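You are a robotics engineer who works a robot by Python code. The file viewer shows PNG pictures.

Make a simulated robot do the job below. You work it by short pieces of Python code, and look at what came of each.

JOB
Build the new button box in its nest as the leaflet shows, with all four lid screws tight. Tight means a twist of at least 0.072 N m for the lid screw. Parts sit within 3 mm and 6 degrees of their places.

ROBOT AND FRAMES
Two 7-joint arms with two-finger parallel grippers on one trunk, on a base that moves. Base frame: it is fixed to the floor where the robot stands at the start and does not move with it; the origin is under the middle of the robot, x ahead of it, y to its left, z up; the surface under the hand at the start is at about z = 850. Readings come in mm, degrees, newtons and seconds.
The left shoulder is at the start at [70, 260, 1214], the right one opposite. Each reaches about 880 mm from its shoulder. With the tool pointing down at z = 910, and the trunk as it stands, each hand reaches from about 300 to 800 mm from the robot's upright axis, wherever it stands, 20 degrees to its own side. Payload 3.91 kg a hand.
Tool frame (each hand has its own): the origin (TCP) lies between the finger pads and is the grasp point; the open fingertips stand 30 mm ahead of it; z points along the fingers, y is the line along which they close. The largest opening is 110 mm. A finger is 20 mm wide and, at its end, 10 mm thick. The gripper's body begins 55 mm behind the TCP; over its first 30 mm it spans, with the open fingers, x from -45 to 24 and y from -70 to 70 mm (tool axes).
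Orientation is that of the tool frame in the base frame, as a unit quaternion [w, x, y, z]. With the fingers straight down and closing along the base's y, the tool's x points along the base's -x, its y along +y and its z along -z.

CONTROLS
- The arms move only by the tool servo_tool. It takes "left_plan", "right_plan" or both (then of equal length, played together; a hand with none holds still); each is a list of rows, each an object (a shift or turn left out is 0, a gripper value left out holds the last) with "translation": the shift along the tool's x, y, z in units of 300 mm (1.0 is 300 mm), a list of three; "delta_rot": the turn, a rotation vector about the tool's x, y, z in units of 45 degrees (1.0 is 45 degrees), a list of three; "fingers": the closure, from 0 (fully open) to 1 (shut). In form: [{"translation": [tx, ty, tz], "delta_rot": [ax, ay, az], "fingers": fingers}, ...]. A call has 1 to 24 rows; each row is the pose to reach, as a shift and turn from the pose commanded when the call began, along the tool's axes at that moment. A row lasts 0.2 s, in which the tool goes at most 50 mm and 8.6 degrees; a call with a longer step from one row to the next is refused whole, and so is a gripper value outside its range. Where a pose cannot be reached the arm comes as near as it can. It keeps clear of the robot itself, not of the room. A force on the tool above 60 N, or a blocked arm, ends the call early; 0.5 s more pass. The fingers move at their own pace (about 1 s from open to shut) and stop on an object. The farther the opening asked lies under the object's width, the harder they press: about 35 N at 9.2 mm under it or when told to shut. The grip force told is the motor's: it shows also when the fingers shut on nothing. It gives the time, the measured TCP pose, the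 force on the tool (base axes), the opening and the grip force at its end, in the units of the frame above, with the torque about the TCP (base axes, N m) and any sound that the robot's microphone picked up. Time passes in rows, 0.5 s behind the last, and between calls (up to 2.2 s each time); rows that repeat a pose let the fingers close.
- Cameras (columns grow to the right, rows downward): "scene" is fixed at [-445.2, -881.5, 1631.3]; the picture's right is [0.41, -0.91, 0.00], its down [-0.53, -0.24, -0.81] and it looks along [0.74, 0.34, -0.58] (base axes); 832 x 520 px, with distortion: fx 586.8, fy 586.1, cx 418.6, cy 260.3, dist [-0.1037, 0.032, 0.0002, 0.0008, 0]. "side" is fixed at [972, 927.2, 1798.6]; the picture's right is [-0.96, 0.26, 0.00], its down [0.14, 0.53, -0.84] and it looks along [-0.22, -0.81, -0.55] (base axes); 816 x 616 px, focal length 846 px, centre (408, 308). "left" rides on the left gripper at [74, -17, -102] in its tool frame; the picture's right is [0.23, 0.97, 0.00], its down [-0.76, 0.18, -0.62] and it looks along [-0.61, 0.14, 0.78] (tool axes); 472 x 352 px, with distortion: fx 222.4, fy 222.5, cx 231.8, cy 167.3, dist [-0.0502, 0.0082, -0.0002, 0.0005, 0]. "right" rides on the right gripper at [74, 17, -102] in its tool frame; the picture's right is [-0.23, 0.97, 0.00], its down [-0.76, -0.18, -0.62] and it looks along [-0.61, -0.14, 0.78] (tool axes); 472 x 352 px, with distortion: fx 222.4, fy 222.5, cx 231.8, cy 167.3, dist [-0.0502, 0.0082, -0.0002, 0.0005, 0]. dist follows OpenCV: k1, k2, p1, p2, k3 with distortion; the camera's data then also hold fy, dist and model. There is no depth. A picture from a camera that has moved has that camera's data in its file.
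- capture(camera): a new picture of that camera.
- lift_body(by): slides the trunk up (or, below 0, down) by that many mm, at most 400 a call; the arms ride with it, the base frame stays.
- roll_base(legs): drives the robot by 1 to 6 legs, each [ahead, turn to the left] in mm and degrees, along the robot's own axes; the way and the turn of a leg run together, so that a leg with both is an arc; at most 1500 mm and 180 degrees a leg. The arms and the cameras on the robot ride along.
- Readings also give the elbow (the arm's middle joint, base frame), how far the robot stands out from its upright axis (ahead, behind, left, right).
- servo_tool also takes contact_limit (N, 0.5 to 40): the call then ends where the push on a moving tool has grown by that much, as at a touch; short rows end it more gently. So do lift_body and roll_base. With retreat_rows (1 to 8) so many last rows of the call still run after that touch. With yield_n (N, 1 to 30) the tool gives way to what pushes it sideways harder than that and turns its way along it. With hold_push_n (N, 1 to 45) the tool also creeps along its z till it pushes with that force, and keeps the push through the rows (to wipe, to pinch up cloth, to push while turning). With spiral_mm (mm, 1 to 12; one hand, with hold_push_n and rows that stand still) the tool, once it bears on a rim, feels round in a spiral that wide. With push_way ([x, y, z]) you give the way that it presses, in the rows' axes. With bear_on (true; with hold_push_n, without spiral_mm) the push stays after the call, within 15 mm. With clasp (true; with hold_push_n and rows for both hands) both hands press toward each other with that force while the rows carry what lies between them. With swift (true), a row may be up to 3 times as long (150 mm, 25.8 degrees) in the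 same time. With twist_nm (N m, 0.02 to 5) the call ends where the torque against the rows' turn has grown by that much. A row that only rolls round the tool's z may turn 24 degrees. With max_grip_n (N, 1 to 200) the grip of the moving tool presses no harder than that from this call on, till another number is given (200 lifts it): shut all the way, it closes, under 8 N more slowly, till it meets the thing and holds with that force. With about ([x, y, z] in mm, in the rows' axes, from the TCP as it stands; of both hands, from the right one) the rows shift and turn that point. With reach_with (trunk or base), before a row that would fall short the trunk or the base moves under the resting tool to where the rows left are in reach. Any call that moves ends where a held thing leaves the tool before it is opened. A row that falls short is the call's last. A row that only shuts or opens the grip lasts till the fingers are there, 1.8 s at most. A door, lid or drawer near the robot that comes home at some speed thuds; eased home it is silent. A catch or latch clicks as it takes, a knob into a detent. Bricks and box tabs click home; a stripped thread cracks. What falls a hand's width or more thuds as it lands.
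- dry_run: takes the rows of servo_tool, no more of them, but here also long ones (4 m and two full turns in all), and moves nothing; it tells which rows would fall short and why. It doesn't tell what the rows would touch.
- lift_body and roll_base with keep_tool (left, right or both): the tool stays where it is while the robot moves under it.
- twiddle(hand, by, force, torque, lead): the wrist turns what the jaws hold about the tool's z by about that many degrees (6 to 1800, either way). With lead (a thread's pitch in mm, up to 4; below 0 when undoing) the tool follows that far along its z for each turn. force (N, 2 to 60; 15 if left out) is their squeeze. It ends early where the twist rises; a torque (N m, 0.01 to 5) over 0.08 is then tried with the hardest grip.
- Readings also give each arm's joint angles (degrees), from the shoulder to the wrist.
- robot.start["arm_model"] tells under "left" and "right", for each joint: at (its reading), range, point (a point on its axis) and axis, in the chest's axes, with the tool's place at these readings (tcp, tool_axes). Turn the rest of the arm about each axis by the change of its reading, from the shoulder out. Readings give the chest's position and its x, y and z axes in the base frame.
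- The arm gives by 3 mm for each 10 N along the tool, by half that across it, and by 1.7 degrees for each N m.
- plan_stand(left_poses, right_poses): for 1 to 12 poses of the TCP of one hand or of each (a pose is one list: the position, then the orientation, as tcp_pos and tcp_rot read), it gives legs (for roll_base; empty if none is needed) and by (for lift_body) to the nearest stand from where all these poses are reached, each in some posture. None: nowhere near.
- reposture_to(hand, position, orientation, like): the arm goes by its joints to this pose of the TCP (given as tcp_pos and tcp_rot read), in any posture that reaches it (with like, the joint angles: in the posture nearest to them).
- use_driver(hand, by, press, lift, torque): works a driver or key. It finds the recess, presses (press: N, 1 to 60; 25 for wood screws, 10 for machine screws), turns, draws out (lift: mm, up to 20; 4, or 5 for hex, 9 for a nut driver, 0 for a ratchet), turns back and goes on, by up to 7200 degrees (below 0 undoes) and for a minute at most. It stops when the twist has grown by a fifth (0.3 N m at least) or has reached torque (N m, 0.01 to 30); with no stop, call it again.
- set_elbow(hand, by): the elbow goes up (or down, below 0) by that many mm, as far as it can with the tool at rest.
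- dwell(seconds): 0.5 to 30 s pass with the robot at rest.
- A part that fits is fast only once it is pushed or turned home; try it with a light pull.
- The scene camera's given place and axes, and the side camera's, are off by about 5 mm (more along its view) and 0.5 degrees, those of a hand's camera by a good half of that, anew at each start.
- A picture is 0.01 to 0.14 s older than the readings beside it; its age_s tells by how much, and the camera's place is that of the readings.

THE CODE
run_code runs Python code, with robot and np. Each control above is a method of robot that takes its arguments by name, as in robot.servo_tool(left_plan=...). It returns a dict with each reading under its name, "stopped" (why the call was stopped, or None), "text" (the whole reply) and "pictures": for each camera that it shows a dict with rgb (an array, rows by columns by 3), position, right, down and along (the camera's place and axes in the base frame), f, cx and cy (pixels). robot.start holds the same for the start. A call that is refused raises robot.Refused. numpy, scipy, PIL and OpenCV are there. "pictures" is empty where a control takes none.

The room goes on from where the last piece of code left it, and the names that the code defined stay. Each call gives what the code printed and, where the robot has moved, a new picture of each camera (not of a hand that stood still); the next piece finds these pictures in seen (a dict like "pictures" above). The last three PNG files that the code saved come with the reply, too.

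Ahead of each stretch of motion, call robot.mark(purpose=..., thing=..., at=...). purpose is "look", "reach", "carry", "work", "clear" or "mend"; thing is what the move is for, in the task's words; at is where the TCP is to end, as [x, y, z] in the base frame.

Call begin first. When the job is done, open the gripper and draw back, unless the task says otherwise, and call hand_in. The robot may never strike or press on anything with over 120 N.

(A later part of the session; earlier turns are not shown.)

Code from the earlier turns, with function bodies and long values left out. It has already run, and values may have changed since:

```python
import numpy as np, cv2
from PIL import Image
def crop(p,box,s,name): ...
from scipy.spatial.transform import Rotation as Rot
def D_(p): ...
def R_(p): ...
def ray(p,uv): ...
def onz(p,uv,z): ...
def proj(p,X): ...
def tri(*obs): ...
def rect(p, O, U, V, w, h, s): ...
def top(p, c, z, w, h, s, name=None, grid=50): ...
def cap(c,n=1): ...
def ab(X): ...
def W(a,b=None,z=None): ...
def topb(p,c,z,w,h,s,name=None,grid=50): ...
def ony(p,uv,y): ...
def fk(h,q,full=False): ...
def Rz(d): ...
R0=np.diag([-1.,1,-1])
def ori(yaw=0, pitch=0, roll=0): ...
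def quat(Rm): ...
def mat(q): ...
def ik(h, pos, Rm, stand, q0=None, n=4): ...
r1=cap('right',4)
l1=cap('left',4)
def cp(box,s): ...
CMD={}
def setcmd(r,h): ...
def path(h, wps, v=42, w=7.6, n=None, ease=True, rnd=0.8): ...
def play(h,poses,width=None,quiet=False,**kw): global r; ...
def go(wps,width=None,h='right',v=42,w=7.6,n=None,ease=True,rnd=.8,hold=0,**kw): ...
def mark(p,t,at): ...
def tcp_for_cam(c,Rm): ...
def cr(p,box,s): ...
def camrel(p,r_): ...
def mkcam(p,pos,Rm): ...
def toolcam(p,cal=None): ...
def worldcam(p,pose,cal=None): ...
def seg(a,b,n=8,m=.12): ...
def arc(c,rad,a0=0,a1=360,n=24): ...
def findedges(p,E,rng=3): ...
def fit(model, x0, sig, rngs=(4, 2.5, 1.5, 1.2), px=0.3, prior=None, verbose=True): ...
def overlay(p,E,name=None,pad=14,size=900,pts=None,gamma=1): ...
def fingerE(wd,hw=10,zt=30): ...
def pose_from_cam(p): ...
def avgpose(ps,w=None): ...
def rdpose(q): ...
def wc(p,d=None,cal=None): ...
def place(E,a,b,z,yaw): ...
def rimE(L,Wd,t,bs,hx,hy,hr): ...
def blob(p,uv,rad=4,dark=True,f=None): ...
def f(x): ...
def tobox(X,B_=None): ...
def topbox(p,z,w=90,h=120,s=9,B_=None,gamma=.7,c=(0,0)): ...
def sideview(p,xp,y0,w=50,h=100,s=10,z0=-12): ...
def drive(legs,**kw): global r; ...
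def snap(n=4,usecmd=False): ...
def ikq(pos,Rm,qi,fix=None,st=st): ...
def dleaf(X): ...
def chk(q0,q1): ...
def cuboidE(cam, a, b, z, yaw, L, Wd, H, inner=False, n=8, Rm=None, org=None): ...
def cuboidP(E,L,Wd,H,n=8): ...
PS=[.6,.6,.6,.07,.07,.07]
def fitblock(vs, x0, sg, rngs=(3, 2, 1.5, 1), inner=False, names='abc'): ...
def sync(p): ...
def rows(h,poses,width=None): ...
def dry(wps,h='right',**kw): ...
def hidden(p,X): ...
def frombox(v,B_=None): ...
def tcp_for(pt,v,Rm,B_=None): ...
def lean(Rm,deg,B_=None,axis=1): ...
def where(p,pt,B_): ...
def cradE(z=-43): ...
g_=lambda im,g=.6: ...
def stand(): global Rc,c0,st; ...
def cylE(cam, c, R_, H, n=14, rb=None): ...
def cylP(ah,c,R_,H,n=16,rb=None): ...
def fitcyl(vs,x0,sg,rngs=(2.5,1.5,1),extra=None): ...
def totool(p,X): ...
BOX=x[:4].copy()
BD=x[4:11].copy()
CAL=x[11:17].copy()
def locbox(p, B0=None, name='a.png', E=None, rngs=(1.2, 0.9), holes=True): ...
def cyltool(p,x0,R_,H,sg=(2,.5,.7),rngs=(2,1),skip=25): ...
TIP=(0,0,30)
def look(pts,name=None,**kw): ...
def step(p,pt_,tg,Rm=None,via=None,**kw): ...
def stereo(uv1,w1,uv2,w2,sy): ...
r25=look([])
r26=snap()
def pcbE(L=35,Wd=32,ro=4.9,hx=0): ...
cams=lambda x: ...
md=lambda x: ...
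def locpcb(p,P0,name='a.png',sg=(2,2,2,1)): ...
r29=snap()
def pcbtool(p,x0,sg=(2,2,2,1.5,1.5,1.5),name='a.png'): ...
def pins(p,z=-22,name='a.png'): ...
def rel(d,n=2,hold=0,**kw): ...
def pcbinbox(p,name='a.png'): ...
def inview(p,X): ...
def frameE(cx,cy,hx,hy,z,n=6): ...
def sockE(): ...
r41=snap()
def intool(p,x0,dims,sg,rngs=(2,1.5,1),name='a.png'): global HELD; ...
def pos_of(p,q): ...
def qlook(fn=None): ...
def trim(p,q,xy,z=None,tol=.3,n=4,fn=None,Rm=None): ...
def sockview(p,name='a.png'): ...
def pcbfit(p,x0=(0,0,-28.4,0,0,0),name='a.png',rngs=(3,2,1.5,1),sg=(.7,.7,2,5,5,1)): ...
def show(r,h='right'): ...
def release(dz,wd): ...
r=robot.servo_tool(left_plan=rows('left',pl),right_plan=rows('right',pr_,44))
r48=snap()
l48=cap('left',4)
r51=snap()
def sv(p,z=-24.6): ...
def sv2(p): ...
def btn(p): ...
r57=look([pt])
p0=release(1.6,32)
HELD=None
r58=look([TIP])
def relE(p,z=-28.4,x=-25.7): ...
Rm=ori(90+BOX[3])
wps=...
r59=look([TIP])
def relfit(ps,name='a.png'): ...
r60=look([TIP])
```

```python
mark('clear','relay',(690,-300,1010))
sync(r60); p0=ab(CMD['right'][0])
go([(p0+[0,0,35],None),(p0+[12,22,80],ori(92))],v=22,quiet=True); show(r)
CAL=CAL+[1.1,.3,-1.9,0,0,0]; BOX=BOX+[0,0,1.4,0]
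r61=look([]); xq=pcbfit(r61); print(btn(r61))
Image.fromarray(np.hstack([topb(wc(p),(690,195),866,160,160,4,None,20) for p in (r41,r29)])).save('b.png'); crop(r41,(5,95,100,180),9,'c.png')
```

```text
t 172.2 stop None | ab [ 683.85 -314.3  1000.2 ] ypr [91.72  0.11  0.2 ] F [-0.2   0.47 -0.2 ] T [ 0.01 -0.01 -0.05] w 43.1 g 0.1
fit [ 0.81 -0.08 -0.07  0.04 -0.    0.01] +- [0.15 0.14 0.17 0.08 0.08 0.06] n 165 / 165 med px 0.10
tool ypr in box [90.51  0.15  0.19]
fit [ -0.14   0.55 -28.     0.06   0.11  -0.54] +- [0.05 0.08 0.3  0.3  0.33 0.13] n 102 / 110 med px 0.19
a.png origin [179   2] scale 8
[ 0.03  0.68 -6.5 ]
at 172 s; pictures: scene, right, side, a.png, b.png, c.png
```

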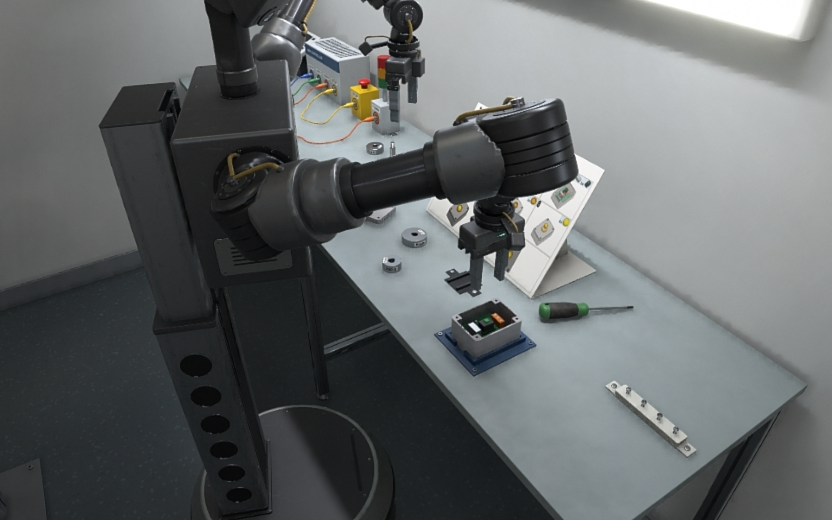

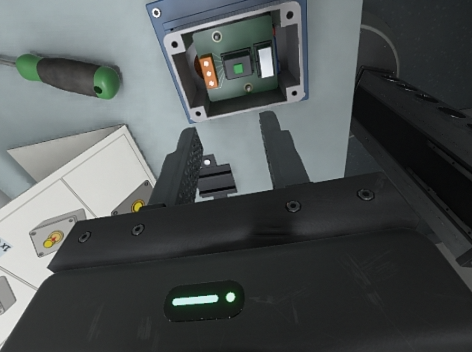

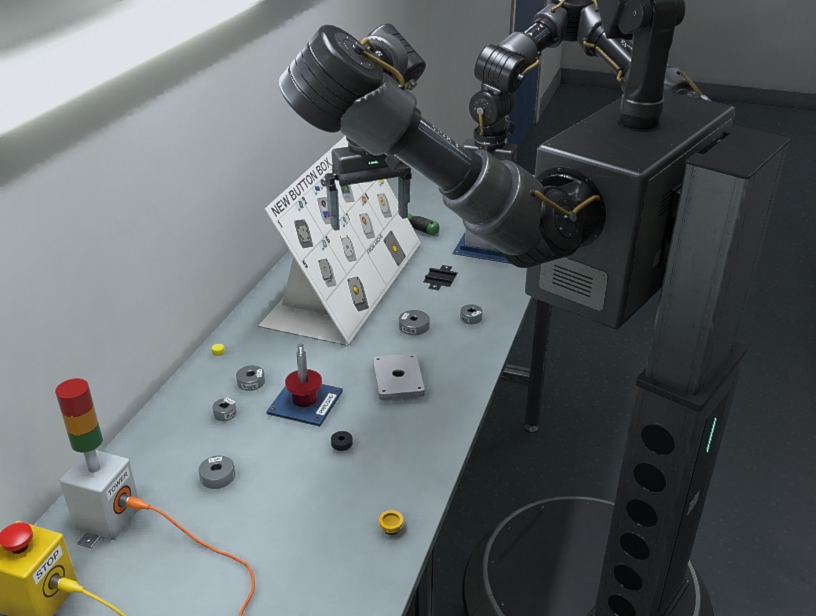

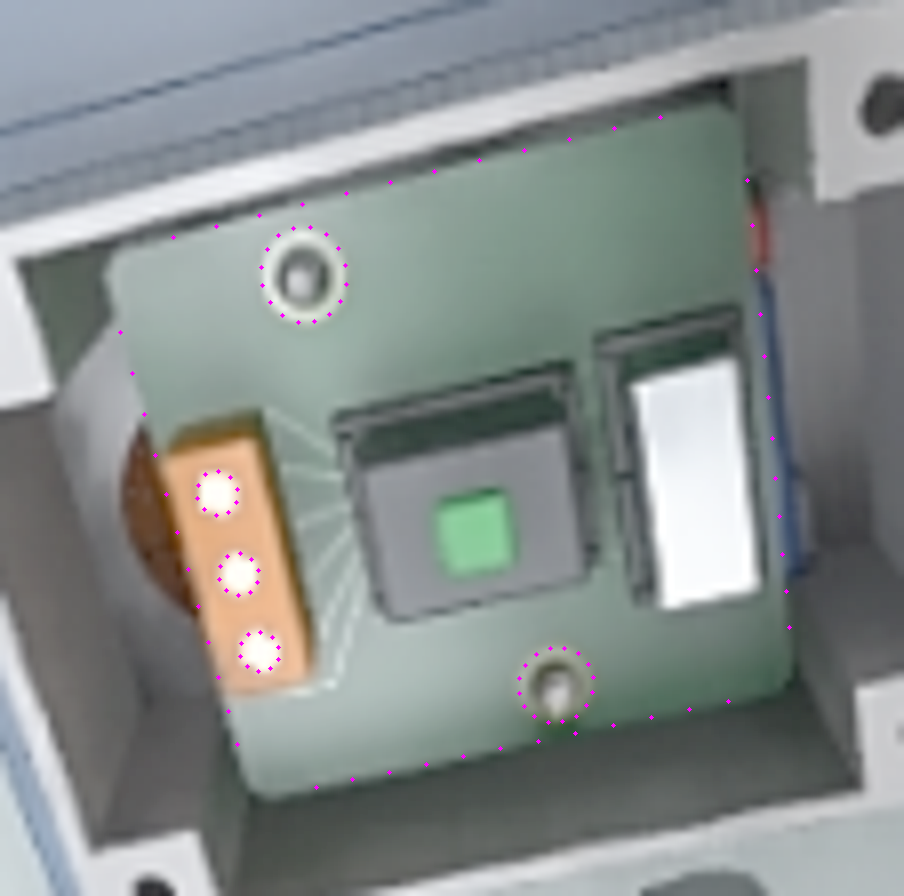

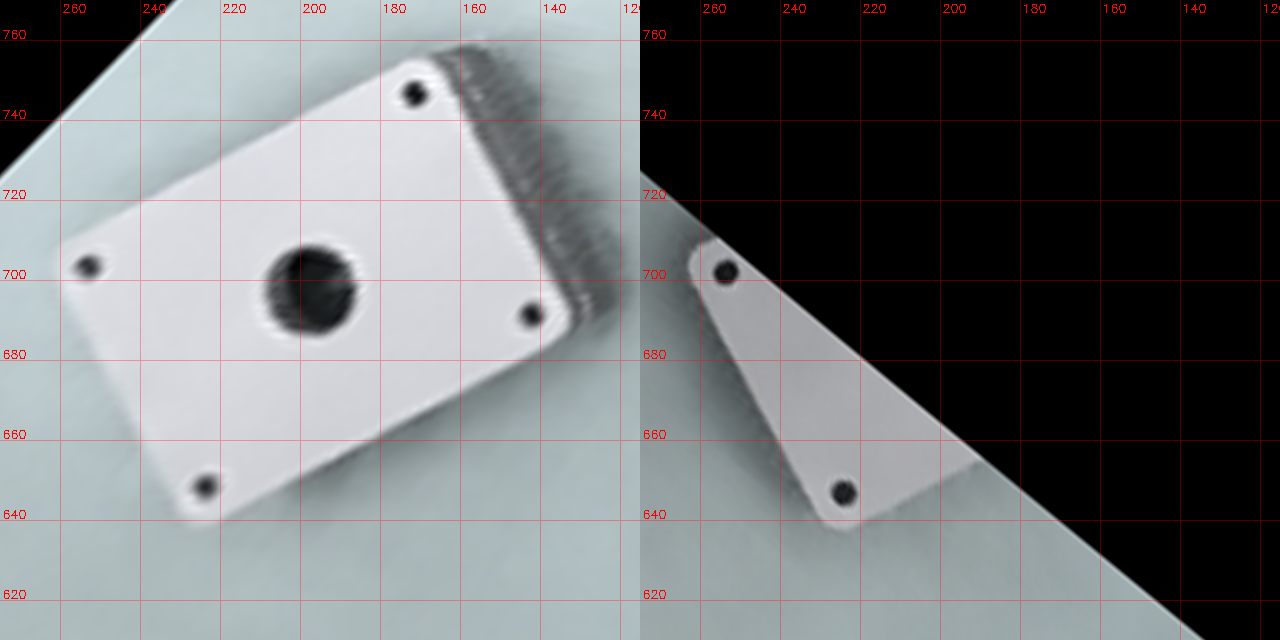

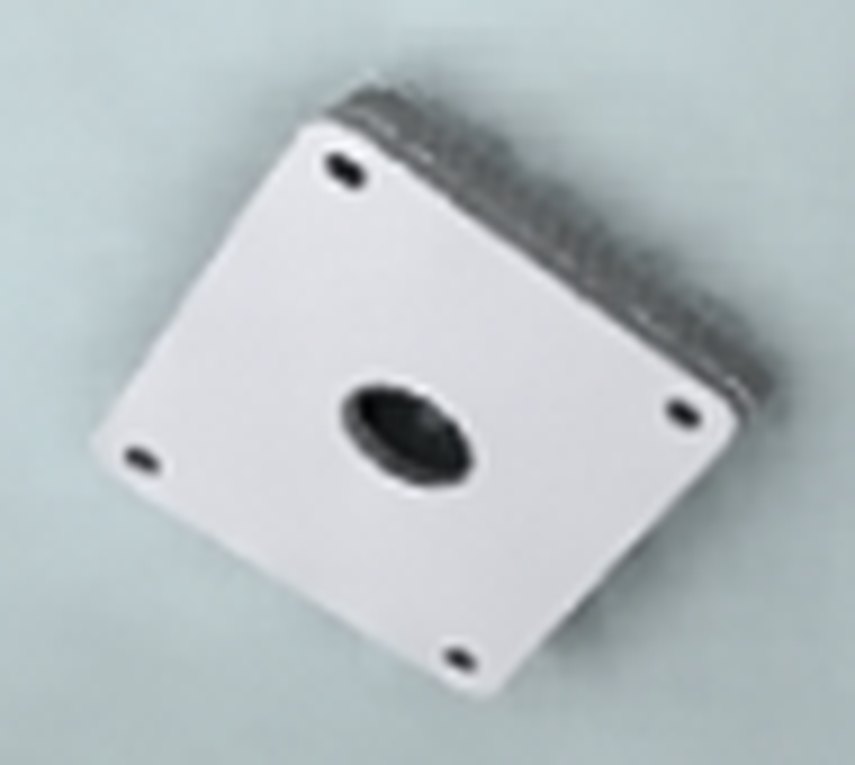

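```python
mark('reach','lid',(697,197,888))
sync(r61); wps=[((735,-175,1025),ori(68))]
assert dry(wps); go(wps,width=102,quiet=True)
drive([[0,52]])
r62=snap()
wps=[((697,197.5,975),ori(118)),((697,197.5,935),None)]
assert dry(wps+[((697,197.5,885),None)]); go(wps,v=30)
r63=snap()
def lidE(L=54.4,Wd=39.5,hr=2.9,cr_=11.3,out=True):
    E=[arc((s*BD[4],u*BD[5],0),hr,n=12) for s in (1,-1) for u in (1,-1)]+[arc((0,0,0),cr_,n=28)]
    if out: E+=[frameE(0,0,L,Wd,-.5,10)]
    return np.vstack(E)
vs=[r41,r62,r63]; x0=np.r_[697,197.6,866,118,54.4,39.5,2.9,11.3,np.zeros(12)]
kp=[~hidden(p,place(lidE()[:,0],*x0[:4])) for p in vs]
cams=lambda x:[wc(r41,x[8:14]),wc(r62,x[14:20]),wc(r63)]
md=lambda x:[(c,place(lidE(*x[4:8])[k],*x[:4])) for c,k in zip(cams(x),kp)]
x=fit(md,x0,np.r_[3,3,3,3,1,1,.4,1,np.array(PS*2)*1.5],rngs=(2.5,1.5,1,.8)); LD=x[:4]; LDD=x[4:8]; LV_=cams(x)
Image.fromarray(np.hstack([cv2.resize(overlay(c,E,size=600),(600,600)) for c,E in md(x)])).save('a.png')
# the short side's face, seen square on
Rl=Rz(-35+LD[3])
Image.fromarray(np.vstack([g_(rect(c,W(*LD[:3])+Rl@[-LDD[0],0,-10],-Rl[:,1],[0,0,-1],100,30,10),.7) for c in (LV_[0],wc(r26),LV_[2])])).save('b.png')
```

```text
every row is in reach
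t 176.8 stop None | ab [ 710.1   215.34 1025.1 ] ypr [119.89   0.17  -0.15] F [-1.1  -0.52  0.8 ] T [-0.04  0.04 -0.02] w 102.4 g 0.0
   chest [ 317.38   -2.76 1214.1 ] heading 32.99 left [ 485.3   438.94 1158.1 ]
every row is in reach
t 178.2 stop None | ab [696.15 194.83 935.9 ] ypr [118.03  -0.08  -0.09] F [-0.48  0.52  0.1 ] T [ 0.03 -0.    0.  ] w 102.4 g 0.1
   read-cmd [-0.85 -2.67  0.9 ] q [103.0, 3.9, -110.3, 111.9, -67.4, 5.0, 111.6]
    right joints allow a turn about the tool's z of : [60.0, -290.0]
fit [696.8  197.19 868.41 118.04  54.41  39.53   2.9   11.23  -0.55   1.09   0.6    0.06   0.02   0.06   0.15  -0.97  -0.06  -0.04  -0.01   0.04] +- [0.04 0.07 0.16 0.05 0.06 0.05 0.03 0.04 0.5  0.45 0.62 0.07 0.09 0.07 0.28 0.27 0.27 0.1  0.1  0.06] n 347 / 348 med px 0.10
at 178 s; pictures: scene, right, left, side, a.png, b.png
```

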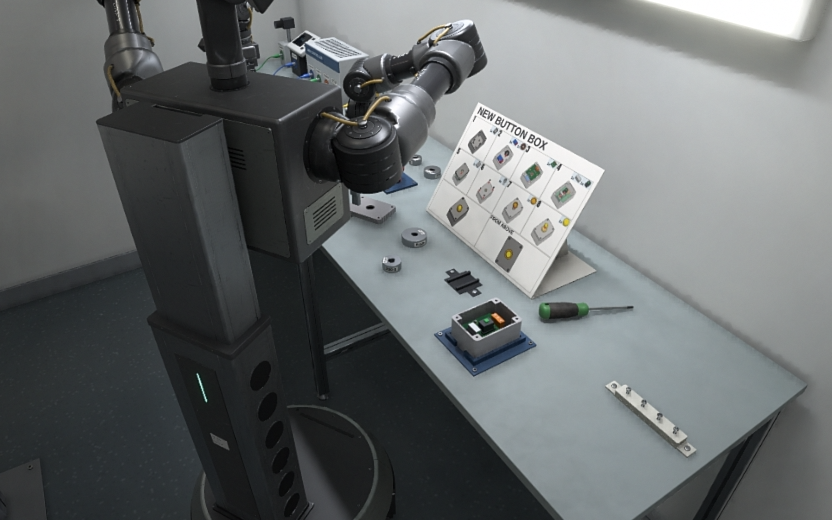

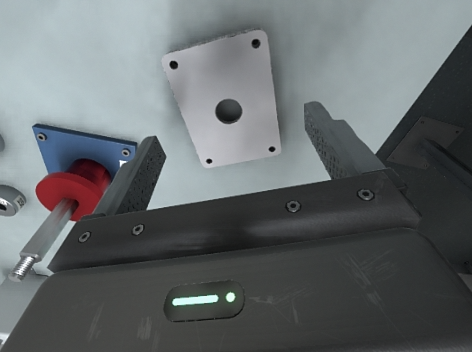

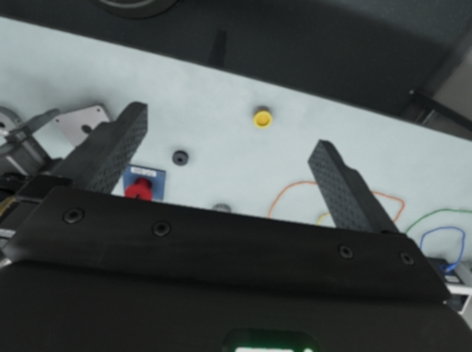

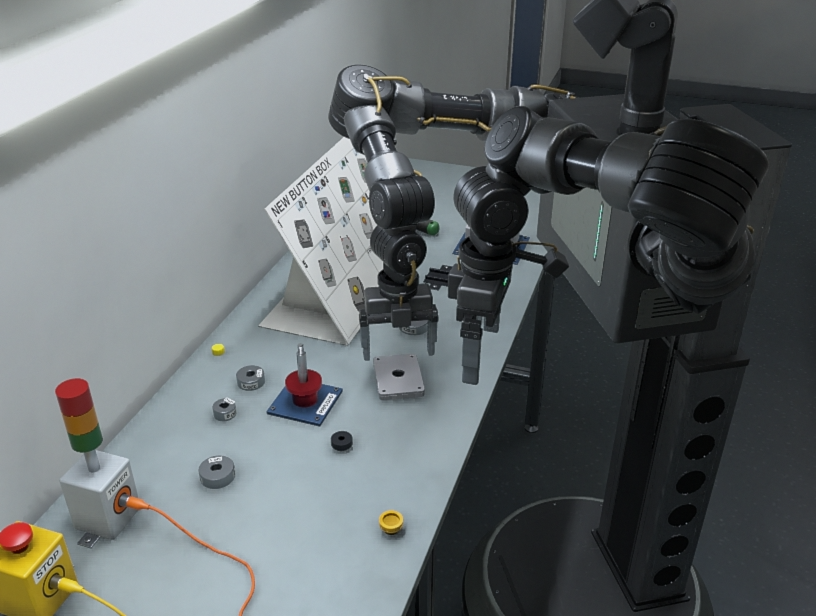

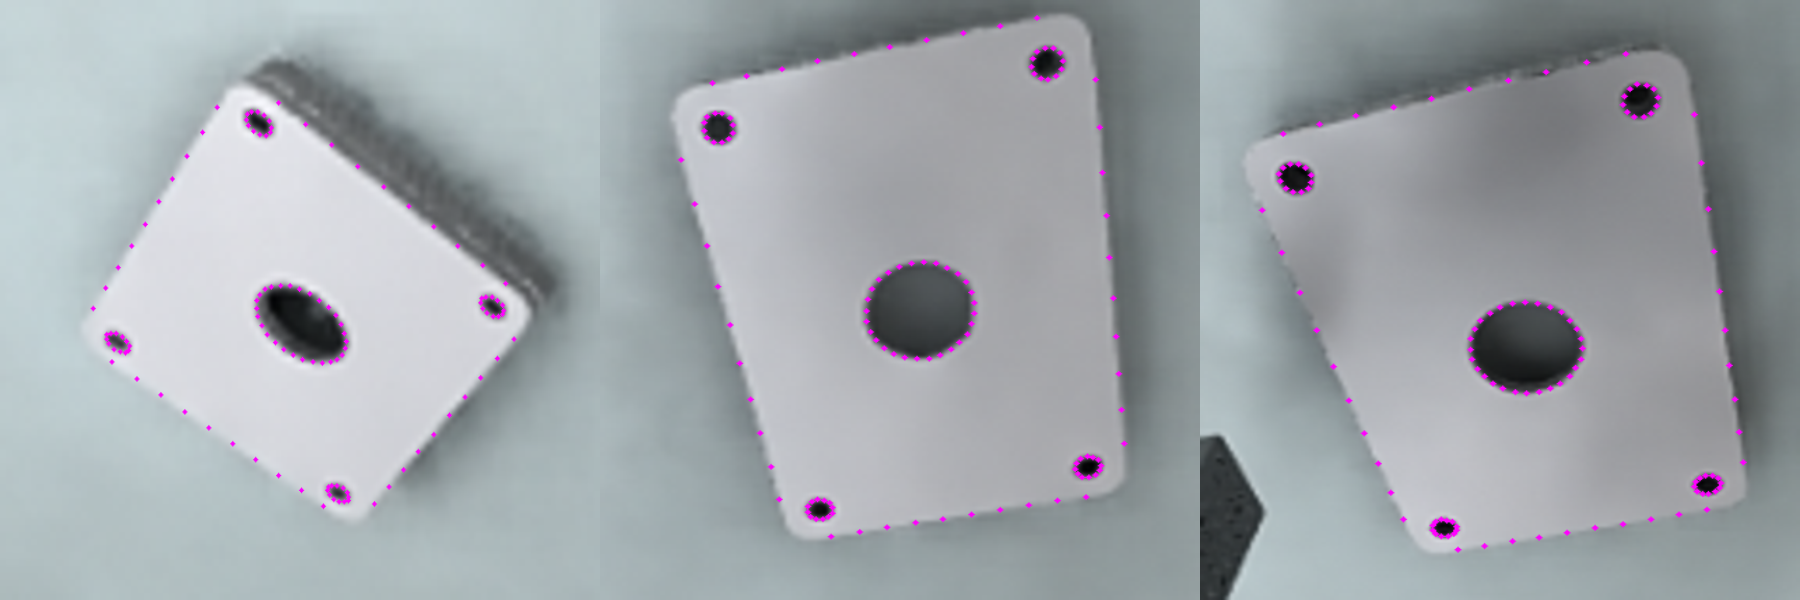

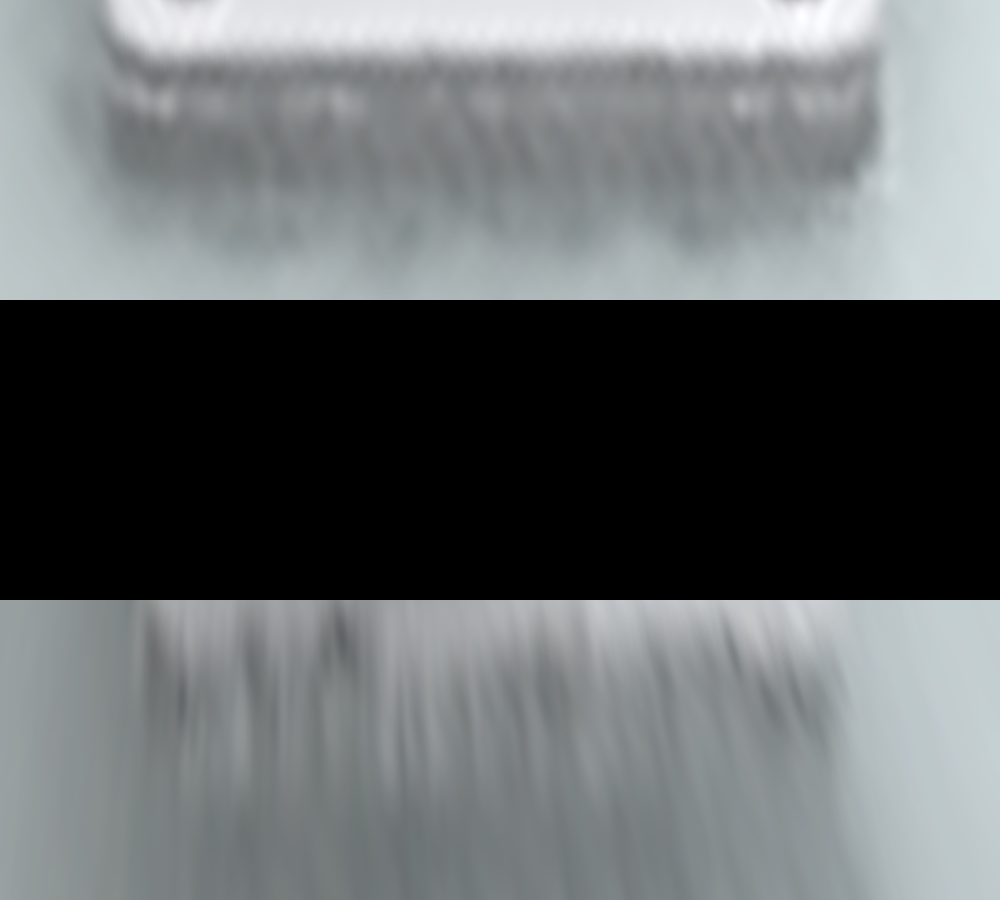

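```python
import inspect
r64=snap(); crop(r64,(0,0,472,352),2,'a.png')
s_=cap('scene',1); d_=cap('side',1)
Image.fromarray(s_['rgb']).save('b.png'); Image.fromarray(d_['rgb']).save('c.png')
print(ab(r64['pose'][0]), r64['w'], CMD, PS)
```

```text
[696.2  195.32 935.91] 102.4 {'left': (array([ 649.3,   81.2, 1158.1]), array([[-0.85,  0.53,  0.  ],
       [ 0.53,  0.85,  0.  ],
       [-0.  ,  0.  , -1.  ]])), 'right': (array([ 684.23, -238.  ,  935.  ]), array([[-0.12, -0.99,  0.  ],
       [-0.99,  0.12,  0.  ],
       [-0.  ,  0.  , -1.  ]]))} [0.6, 0.6, 0.6, 0.07, 0.07, 0.07]
at 178 s; pictures: a.png, b.png, c.png
```

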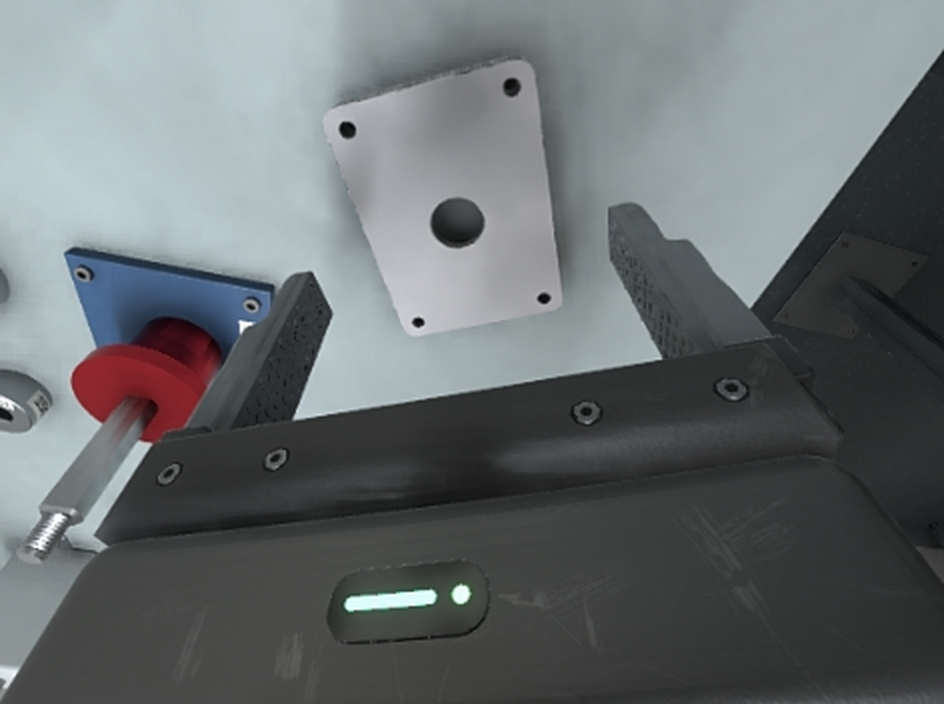

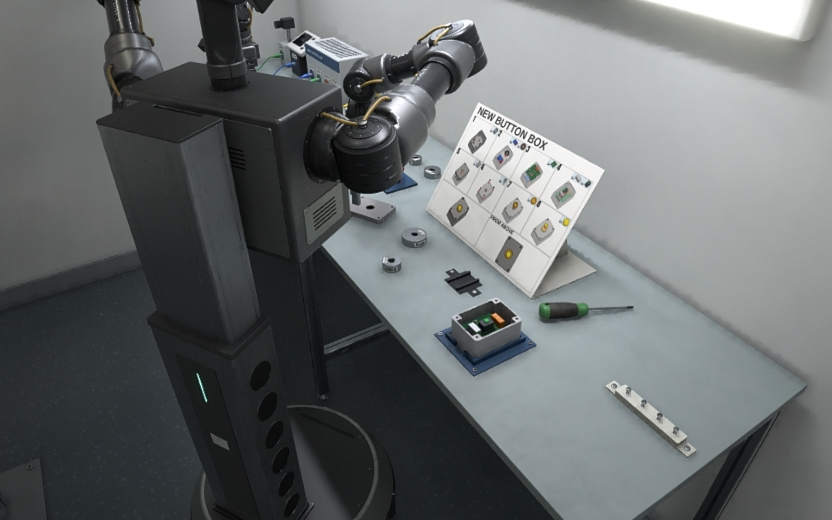

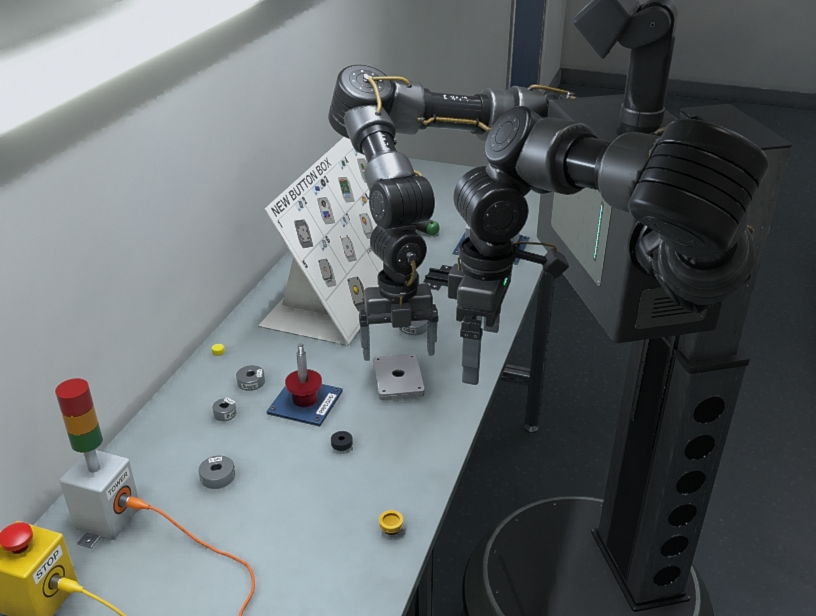

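```python
names=[k for k,v in globals().items() if isinstance(v,dict) and 'rgb' in v]
print(names)
s_=cap('scene',8); crop(s_,(415,95,615,305),5,'a.png')
crop(l1,(0,0,472,352),2.4,'b.png'); crop(l48,(0,0,472,352),2.4,'c.png')
import os; print([f for f in os.listdir('.') if f.endswith('.png')])
```

```text
['sc', 'sd', 'sc0', 'sd0', 'r0', 'l0', 'r1', 'l1', 'sc1', 'c', 'r2', 'r3', 'sd1', 'p', 's_', 'tc', 'r4', 'r5', 'l5', 'r6', 'r7', 'g7', 'r8', 'r9', 'd_', 'r10', 'r11', 'r12', 'r13', 'r14', 'r15', 'r16', 'r17', 'g17', 'r18', 'r19', 'r20', 'r21', 'r22', 'sd2', 'sc2', 'r23', 'r24', 'r25', 'r26', 'r27', 'r28', 'r29', 'r30', 'r31', 'r32', 'r33', 'r34', 'r35', 'r36', 'r37', 'r38', 'r39', 'r40', 'r41', 'r42', 'r43', 'r44', 'r45', 'r46', 'r47', 'r48', 'l48', 'r49', 'r50', 'r51', 'r52', 'r53', 'r54', 'r55', 'r56', 'r57', 'r58', 'r59', 'r60', 'r61', 'r62', 'r63', 'r64']
['a.png', 'c.png', 'b.png']
at 178 s; pictures: a.png, b.png, c.png
```

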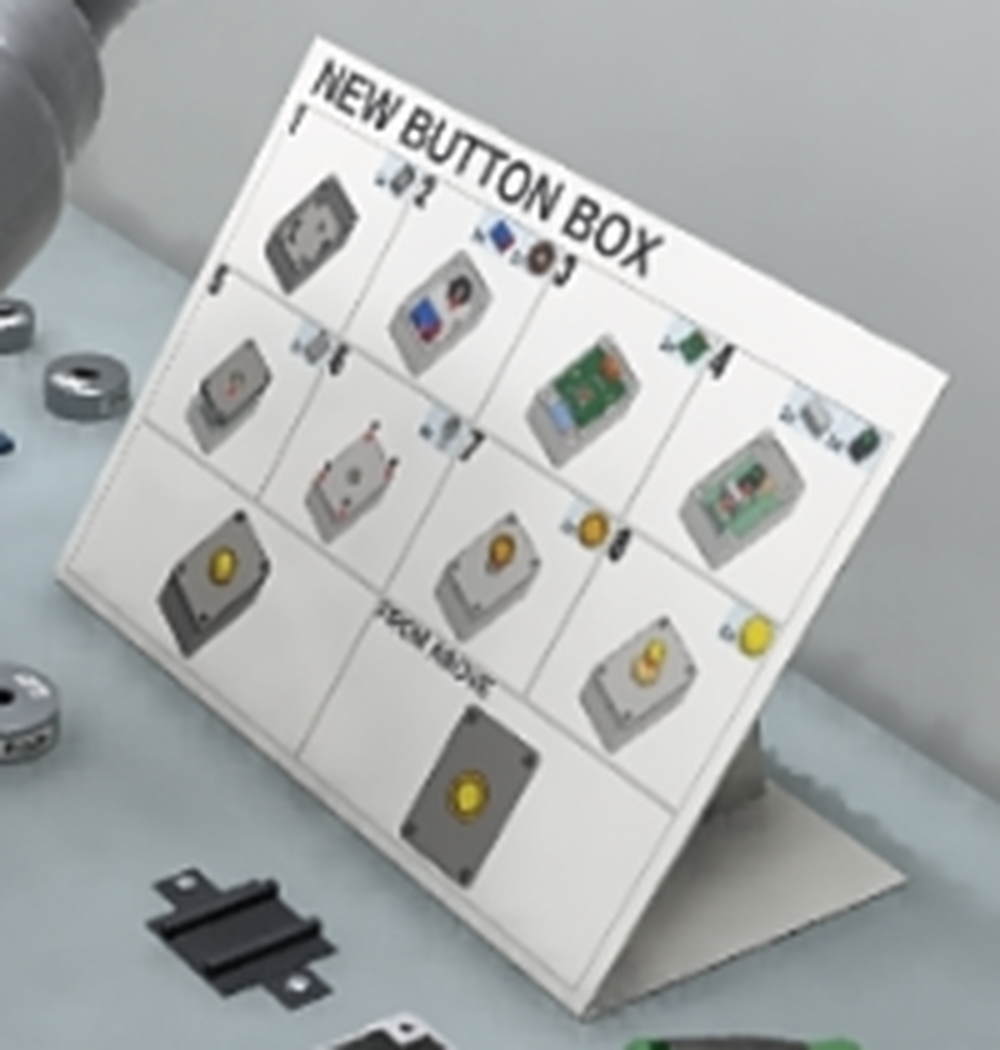

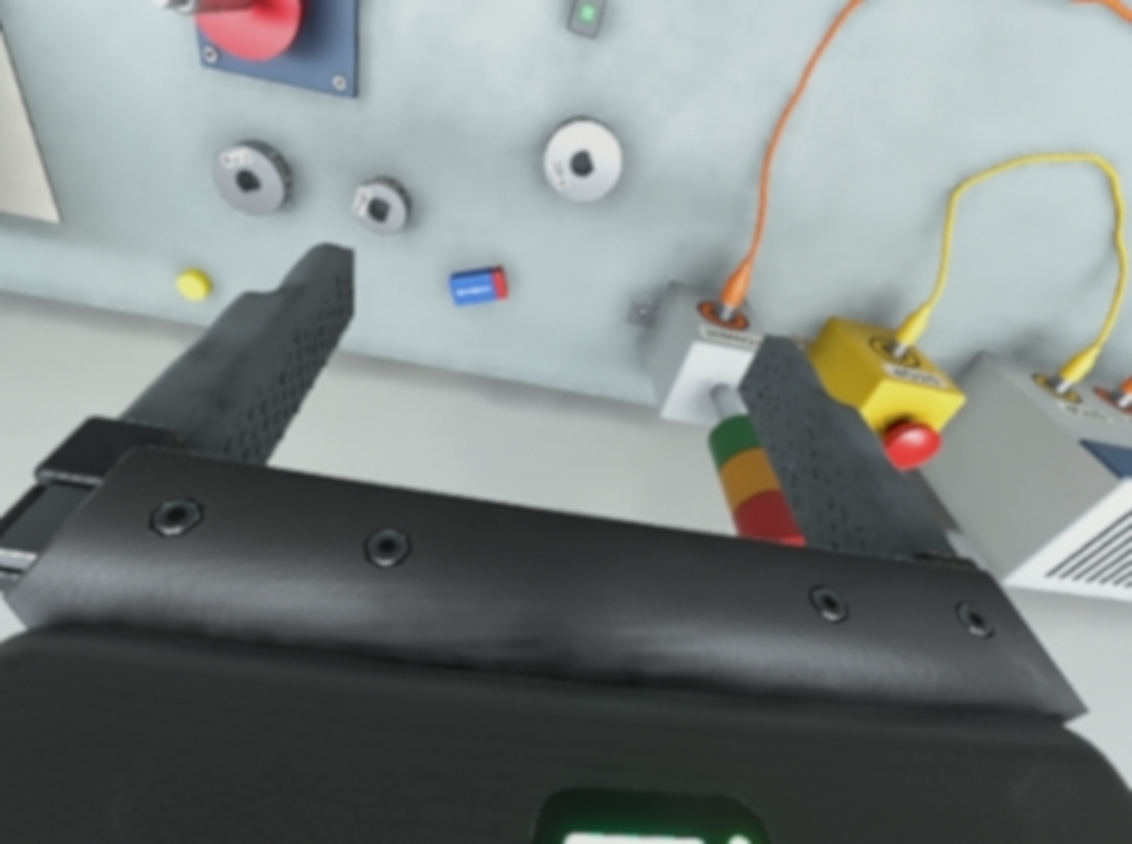

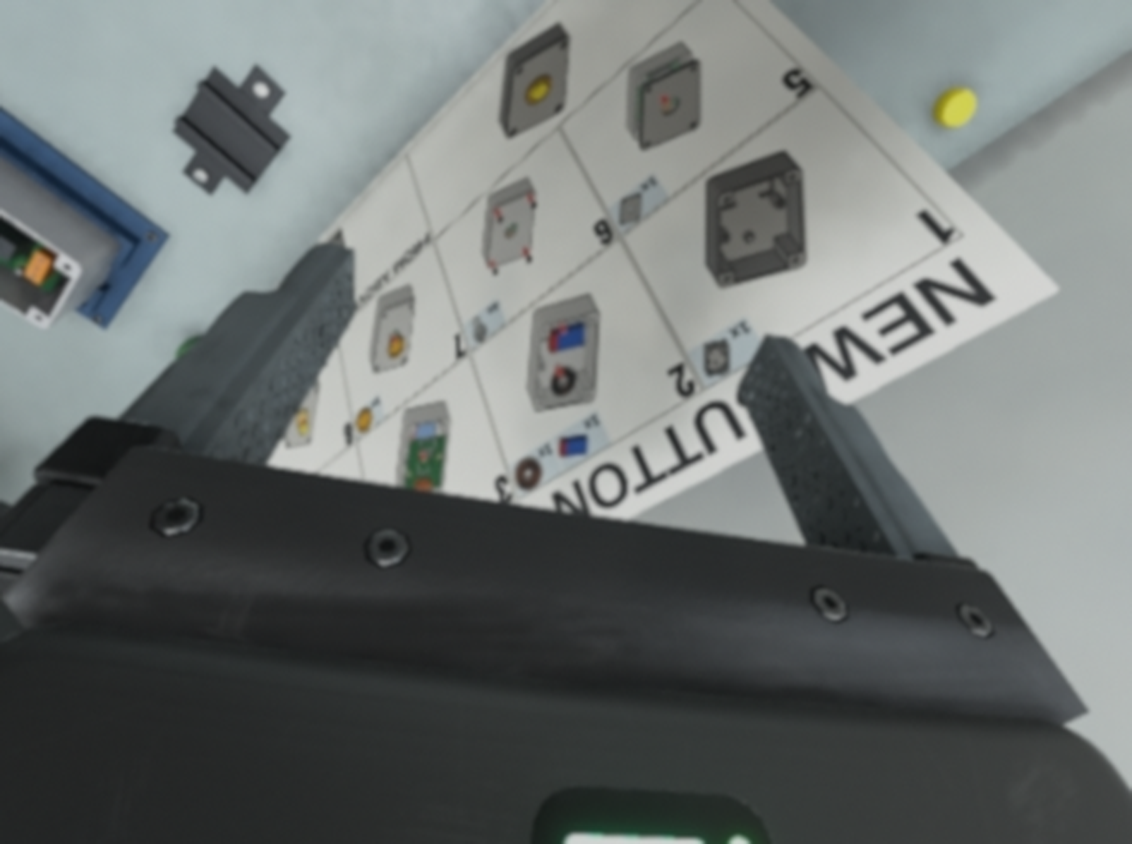

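```python
sync(r63)
mark('reach','lid',(LD[0],LD[1],889))
go([((LD[0],LD[1],889),ori(LD[3]))],width=94,v=20,quiet=True)
go([((LD[0],LD[1],889),None)],width=0,n=1,hold=3,max_grip_n=25)
r65=snap(); crop(r65,(0,0,472,352),2,'b.png')
def lidtool(p,x0=(0,0,20.6,0,0,0),sg=(2,1,1.5,1.5,1.5,1),name='a.png',rngs=(3,2,1.2,1)):
    c=toolcam(p); Rm=lambda x:Rot.from_rotvec(np.radians(x[3:6])).as_matrix()@R0; x0=np.array(x0,float)
    E=lidE(*LDD); global HELD; H_=HELD; HELD=None; q=dict(p); q['pose']=(np.zeros(3),np.eye(3)); q['w']=p['w']+1
    E=E[~hidden(q,(E@Rm(x0).T+x0[:3])[:,0])]; HELD=H_
    md=lambda x:[(c,E@Rm(x).T+x[:3])]
    x=fit(md,x0,sg,rngs=rngs); overlay(c,md(x)[0][1],name,size=900,gamma=.8); return x
LT=lidtool(r65)
```

```text
t 180.9 stop None | ab [695.65 198.51 888.5 ] ypr [118.11  -0.16  -0.01] F [ 0.8   0.07 -0.7 ] T [ 0.05 -0.02 -0.03] w 79.1 g 22.7
   read-cmd [-1.15  1.32 -0.5 ] q [97.8, 2.3, -114.3, 108.2, -65.0, 0.3, 109.2]
    left_mean force : [0.03, -0.09, -0.05]
    right_mean force : [-0.07, -0.04, 0.16]
    right joints allow a turn about the tool's z of : [60.0, -290.0]
fit [ 0.83  0.19 20.26  0.48 -0.15  0.1 ] +- [0.06 0.05 0.14 0.37 0.23 0.08] n 72 / 74 med px 0.19
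a.png origin [133  22] scale 5
at 181 s; pictures: scene, right, side, b.png, a.png
```

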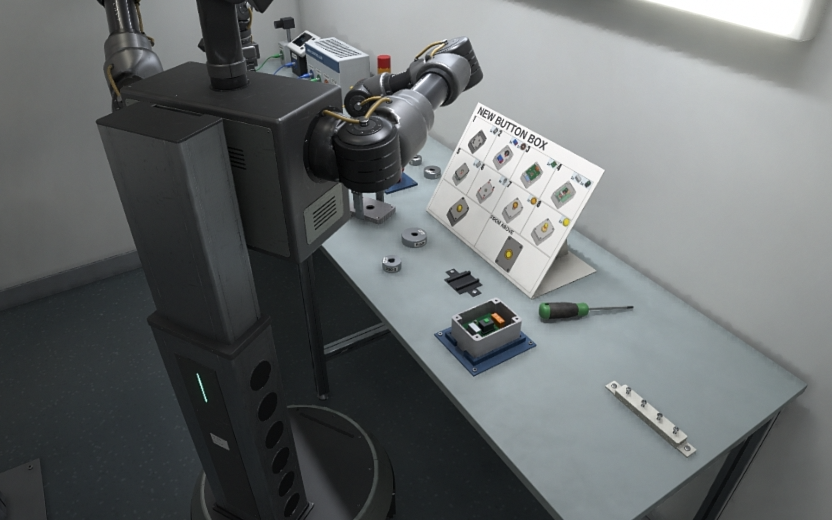

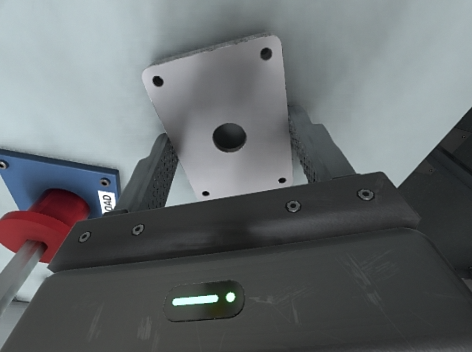

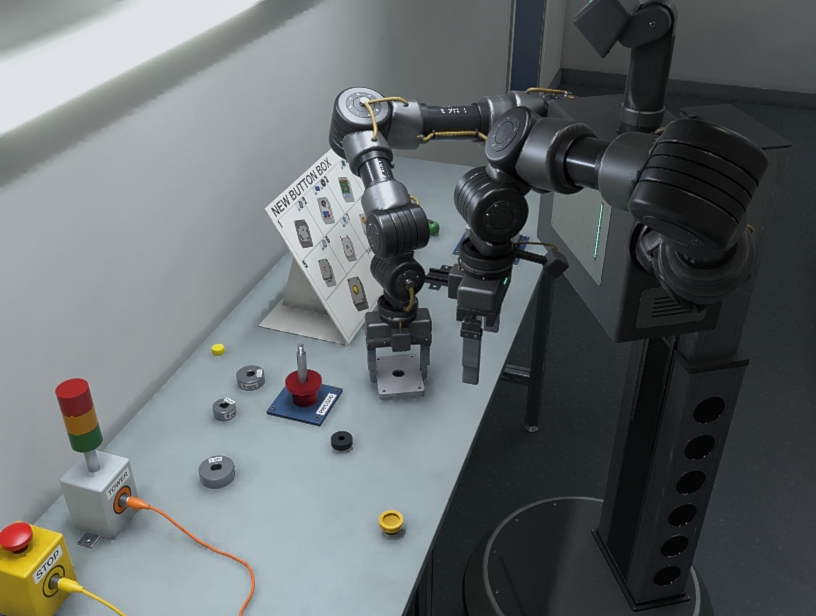

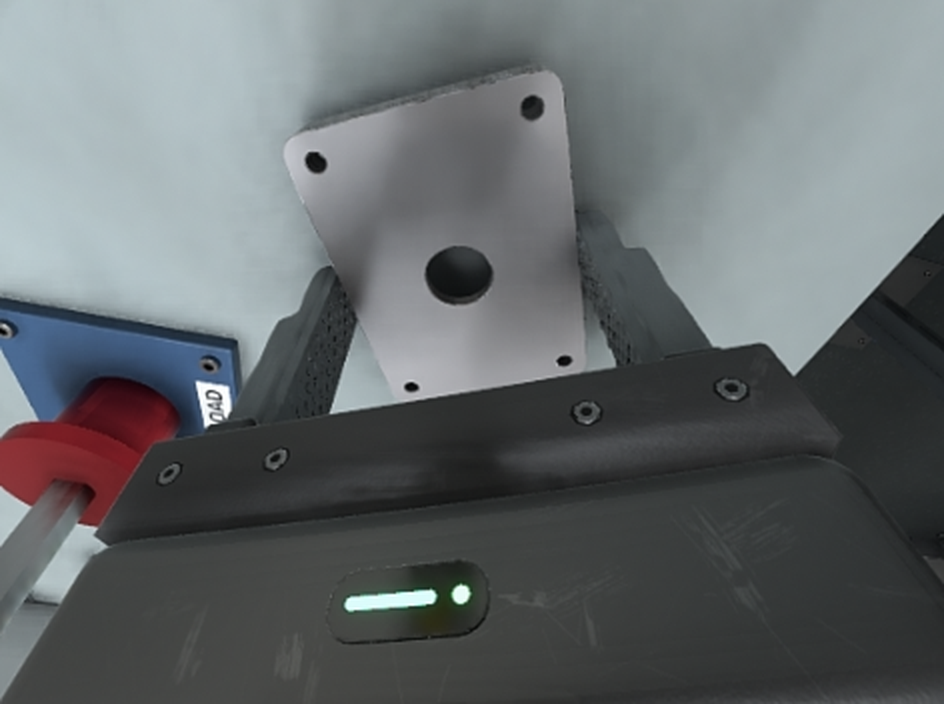

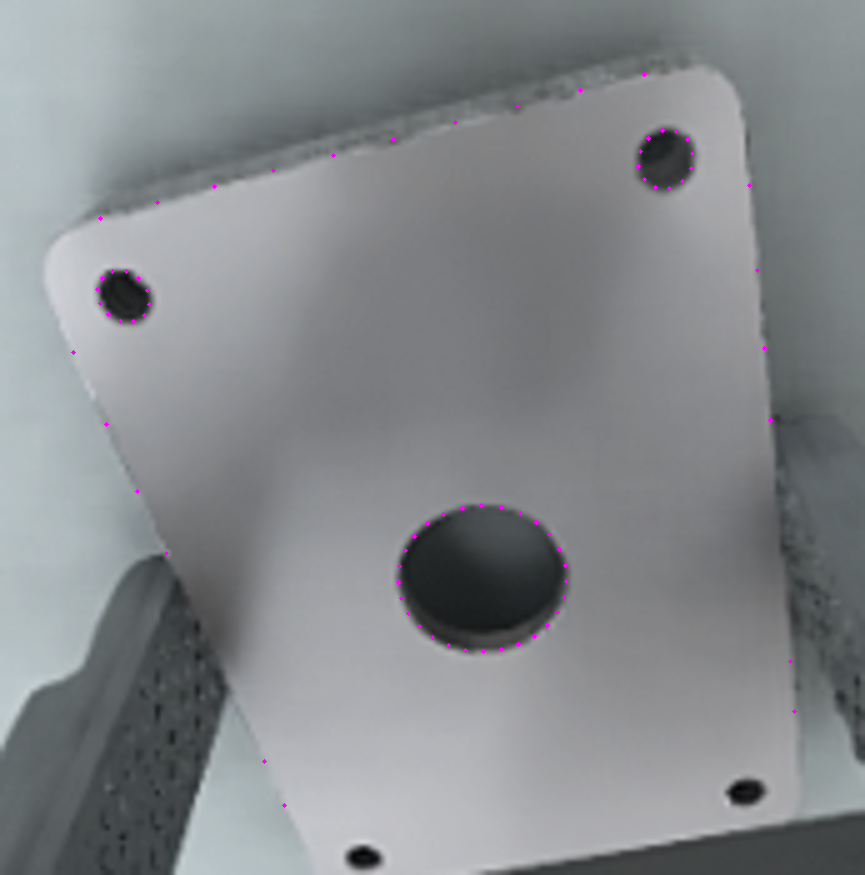

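```python
q0=r['right_joint angles']; print(ab(r['chest position']), r['chest axes'], r['right_elbow'] if 'right_elbow' in r else [k for k in r])
for hd in (-10,-14,-20):
    print('heading',hd)
    for nm,P,yws in [('lid',(671.8,-337.6,942),(1.3,181.3)),('near L',(625,-308,950),(135,181)),('near R',(626,-370,950),(181,)),('far R',(718,-367,950),(181,)),('s1',(795,-582,893),(135,181)),('s4',(792,-676,893),(135,181))]:
        for yw in yws: print('  ',nm,yw,ik('right',W(*P),ori(yw),(317,-3,hd,1214),[q0[0],q0[1],q0[2],q0[3],q0[4],q0[5],160-yw],1))
```

```text
[ 316.62   -3.41 1214.6 ] [[0.9994, -0.0354, -0.0001], [0.0354, 0.9994, -0.0001], [0.0001, 0.0001, 1.0]] [696.0, -448.8, 1253.2]
heading -10
   lid 1.3 (0.0, array([ 110.,   39., -122.,  131.,  -66.,   -0.,  166.]))
   lid 181.3 (0.0, array([ 110.,   39., -122.,  131.,  -66.,   -0.,  -14.]))
   near L 135 (1.6, array([ 124.,   25., -144.,  141.,  -43.,   -5.,   43.]))
   near L 181 (1.6, array([ 124.,   25., -144.,  141.,  -43.,   -5.,   -3.]))
   near R 181 (0.0, array([ 113.,   47., -124.,  139.,  -67.,   -2.,  -14.]))
   far R 181 (0.0, array([ 111.,   40., -122.,  119.,  -66.,    5.,  -25.]))
   s1 135 (0.0, array([  98.,   47., -120.,   71.,  -68.,   13.,  -30.]))
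   s1 181 (0.0, array([  98.,   47., -121.,   71.,  -68.,   13.,  -76.]))
   s4 135 (0.0, array([  94.,   44., -124.,   44.,  -69.,   24.,  -51.]))
   s4 181 (0.0, array([  94.,   44., -125.,   45.,  -69.,   24.,  -96.]))
heading -14
   lid 1.3 (0.0, array([ 109.,   34., -120.,  127.,  -65.,    1.,  164.]))
   lid 181.3 (0.0, array([ 109.,   34., -121.,  127.,  -64.,    1.,  -16.]))
   near L 135 (0.0, array([ 112.,   30., -121.,  138.,  -63.,   -2.,   43.]))
   near L 181 (0.0, array([ 112.,   30., -121.,  138.,  -63.,   -2.,   -3.]))
   near R 181 (0.0, array([ 112.,   42., -123.,  135.,  -66.,   -0.,  -16.]))
   far R 181 (0.0, array([ 110.,   34., -122.,  115.,  -65.,    7.,  -27.]))
   s1 135 (0.0, array([  97.,   39., -121.,   65.,  -67.,   16.,  -31.]))
   s1 181 (0.0, array([  97.,   39., -121.,   65.,  -67.,   16.,  -77.]))
   s4 135 (0.0, array([  93.,   34., -129.,   36.,  -67.,   31.,  -52.]))
   s4 181 (0.0, array([  93.,   34., -130.,   36.,  -67.,   32.,  -97.]))
heading -20
   lid 1.3 (0.0, array([ 108.,   26., -119.,  120.,  -65.,    4.,  160.]))
   lid 181.3 (0.0, array([ 109.,   26., -120.,  120.,  -63.,    4.,  -20.]))
   near L 135 (0.0, array([ 111.,   24., -120.,  132.,  -62.,    1.,   38.]))
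   near L 181 (0.0, array([ 111.,   24., -120.,  132.,  -62.,    1.,   -8.]))
   near R 181 (0.0, array([ 111.,   34., -121.,  129.,  -65.,    2.,  -20.]))
   far R 181 (0.0, array([ 109.,   26., -121.,  109.,  -64.,    9.,  -30.]))
   s1 135 (0.0, array([  95.,   27., -123.,   55.,  -67.,   21.,  -35.]))
   s1 181 (0.0, array([  95.,   27., -123.,   55.,  -67.,   21.,  -81.]))
   s4 135 (3.2, array([  89.,   20., -144.,   22.,  -61.,   48.,  -49.]))
   s4 181 (3.2, array([  89.,   20., -144.,   22.,  -61.,   48.,  -95.]))
at 181 s; pictures: none, as the robot has not moved
```

```python
ims=[]
for p in (r48,r51,r1,r25):
    c=wc(p) if 'pose' in p else p; uv=proj(c,W(794,-630,865)); print(uv, np.linalg.norm(W(794,-630,865)-np.array(c['position'])))
    u,v=uv.astype(int); ims.append(cr(p,(u-45,v-45,u+45,v+45),6))
Image.fromarray(np.vstack([np.hstack(ims[:2]),np.hstack(ims[2:])])).save('a.png')
s_=cap('scene',10); crop(s_,(595,370,705,465),9,'b.png')
crop(s_,(525,285,645,335),9,'c.png')
```

```text
[159.84  75.61] 274.02592582195695
[93.72 56.49] 292.4417393362402
[ 83.46 138.91] 505.05446623629376
[ 24.06 164.88] 427.4970717377382
at 181 s; pictures: a.png, b.png, c.png
```

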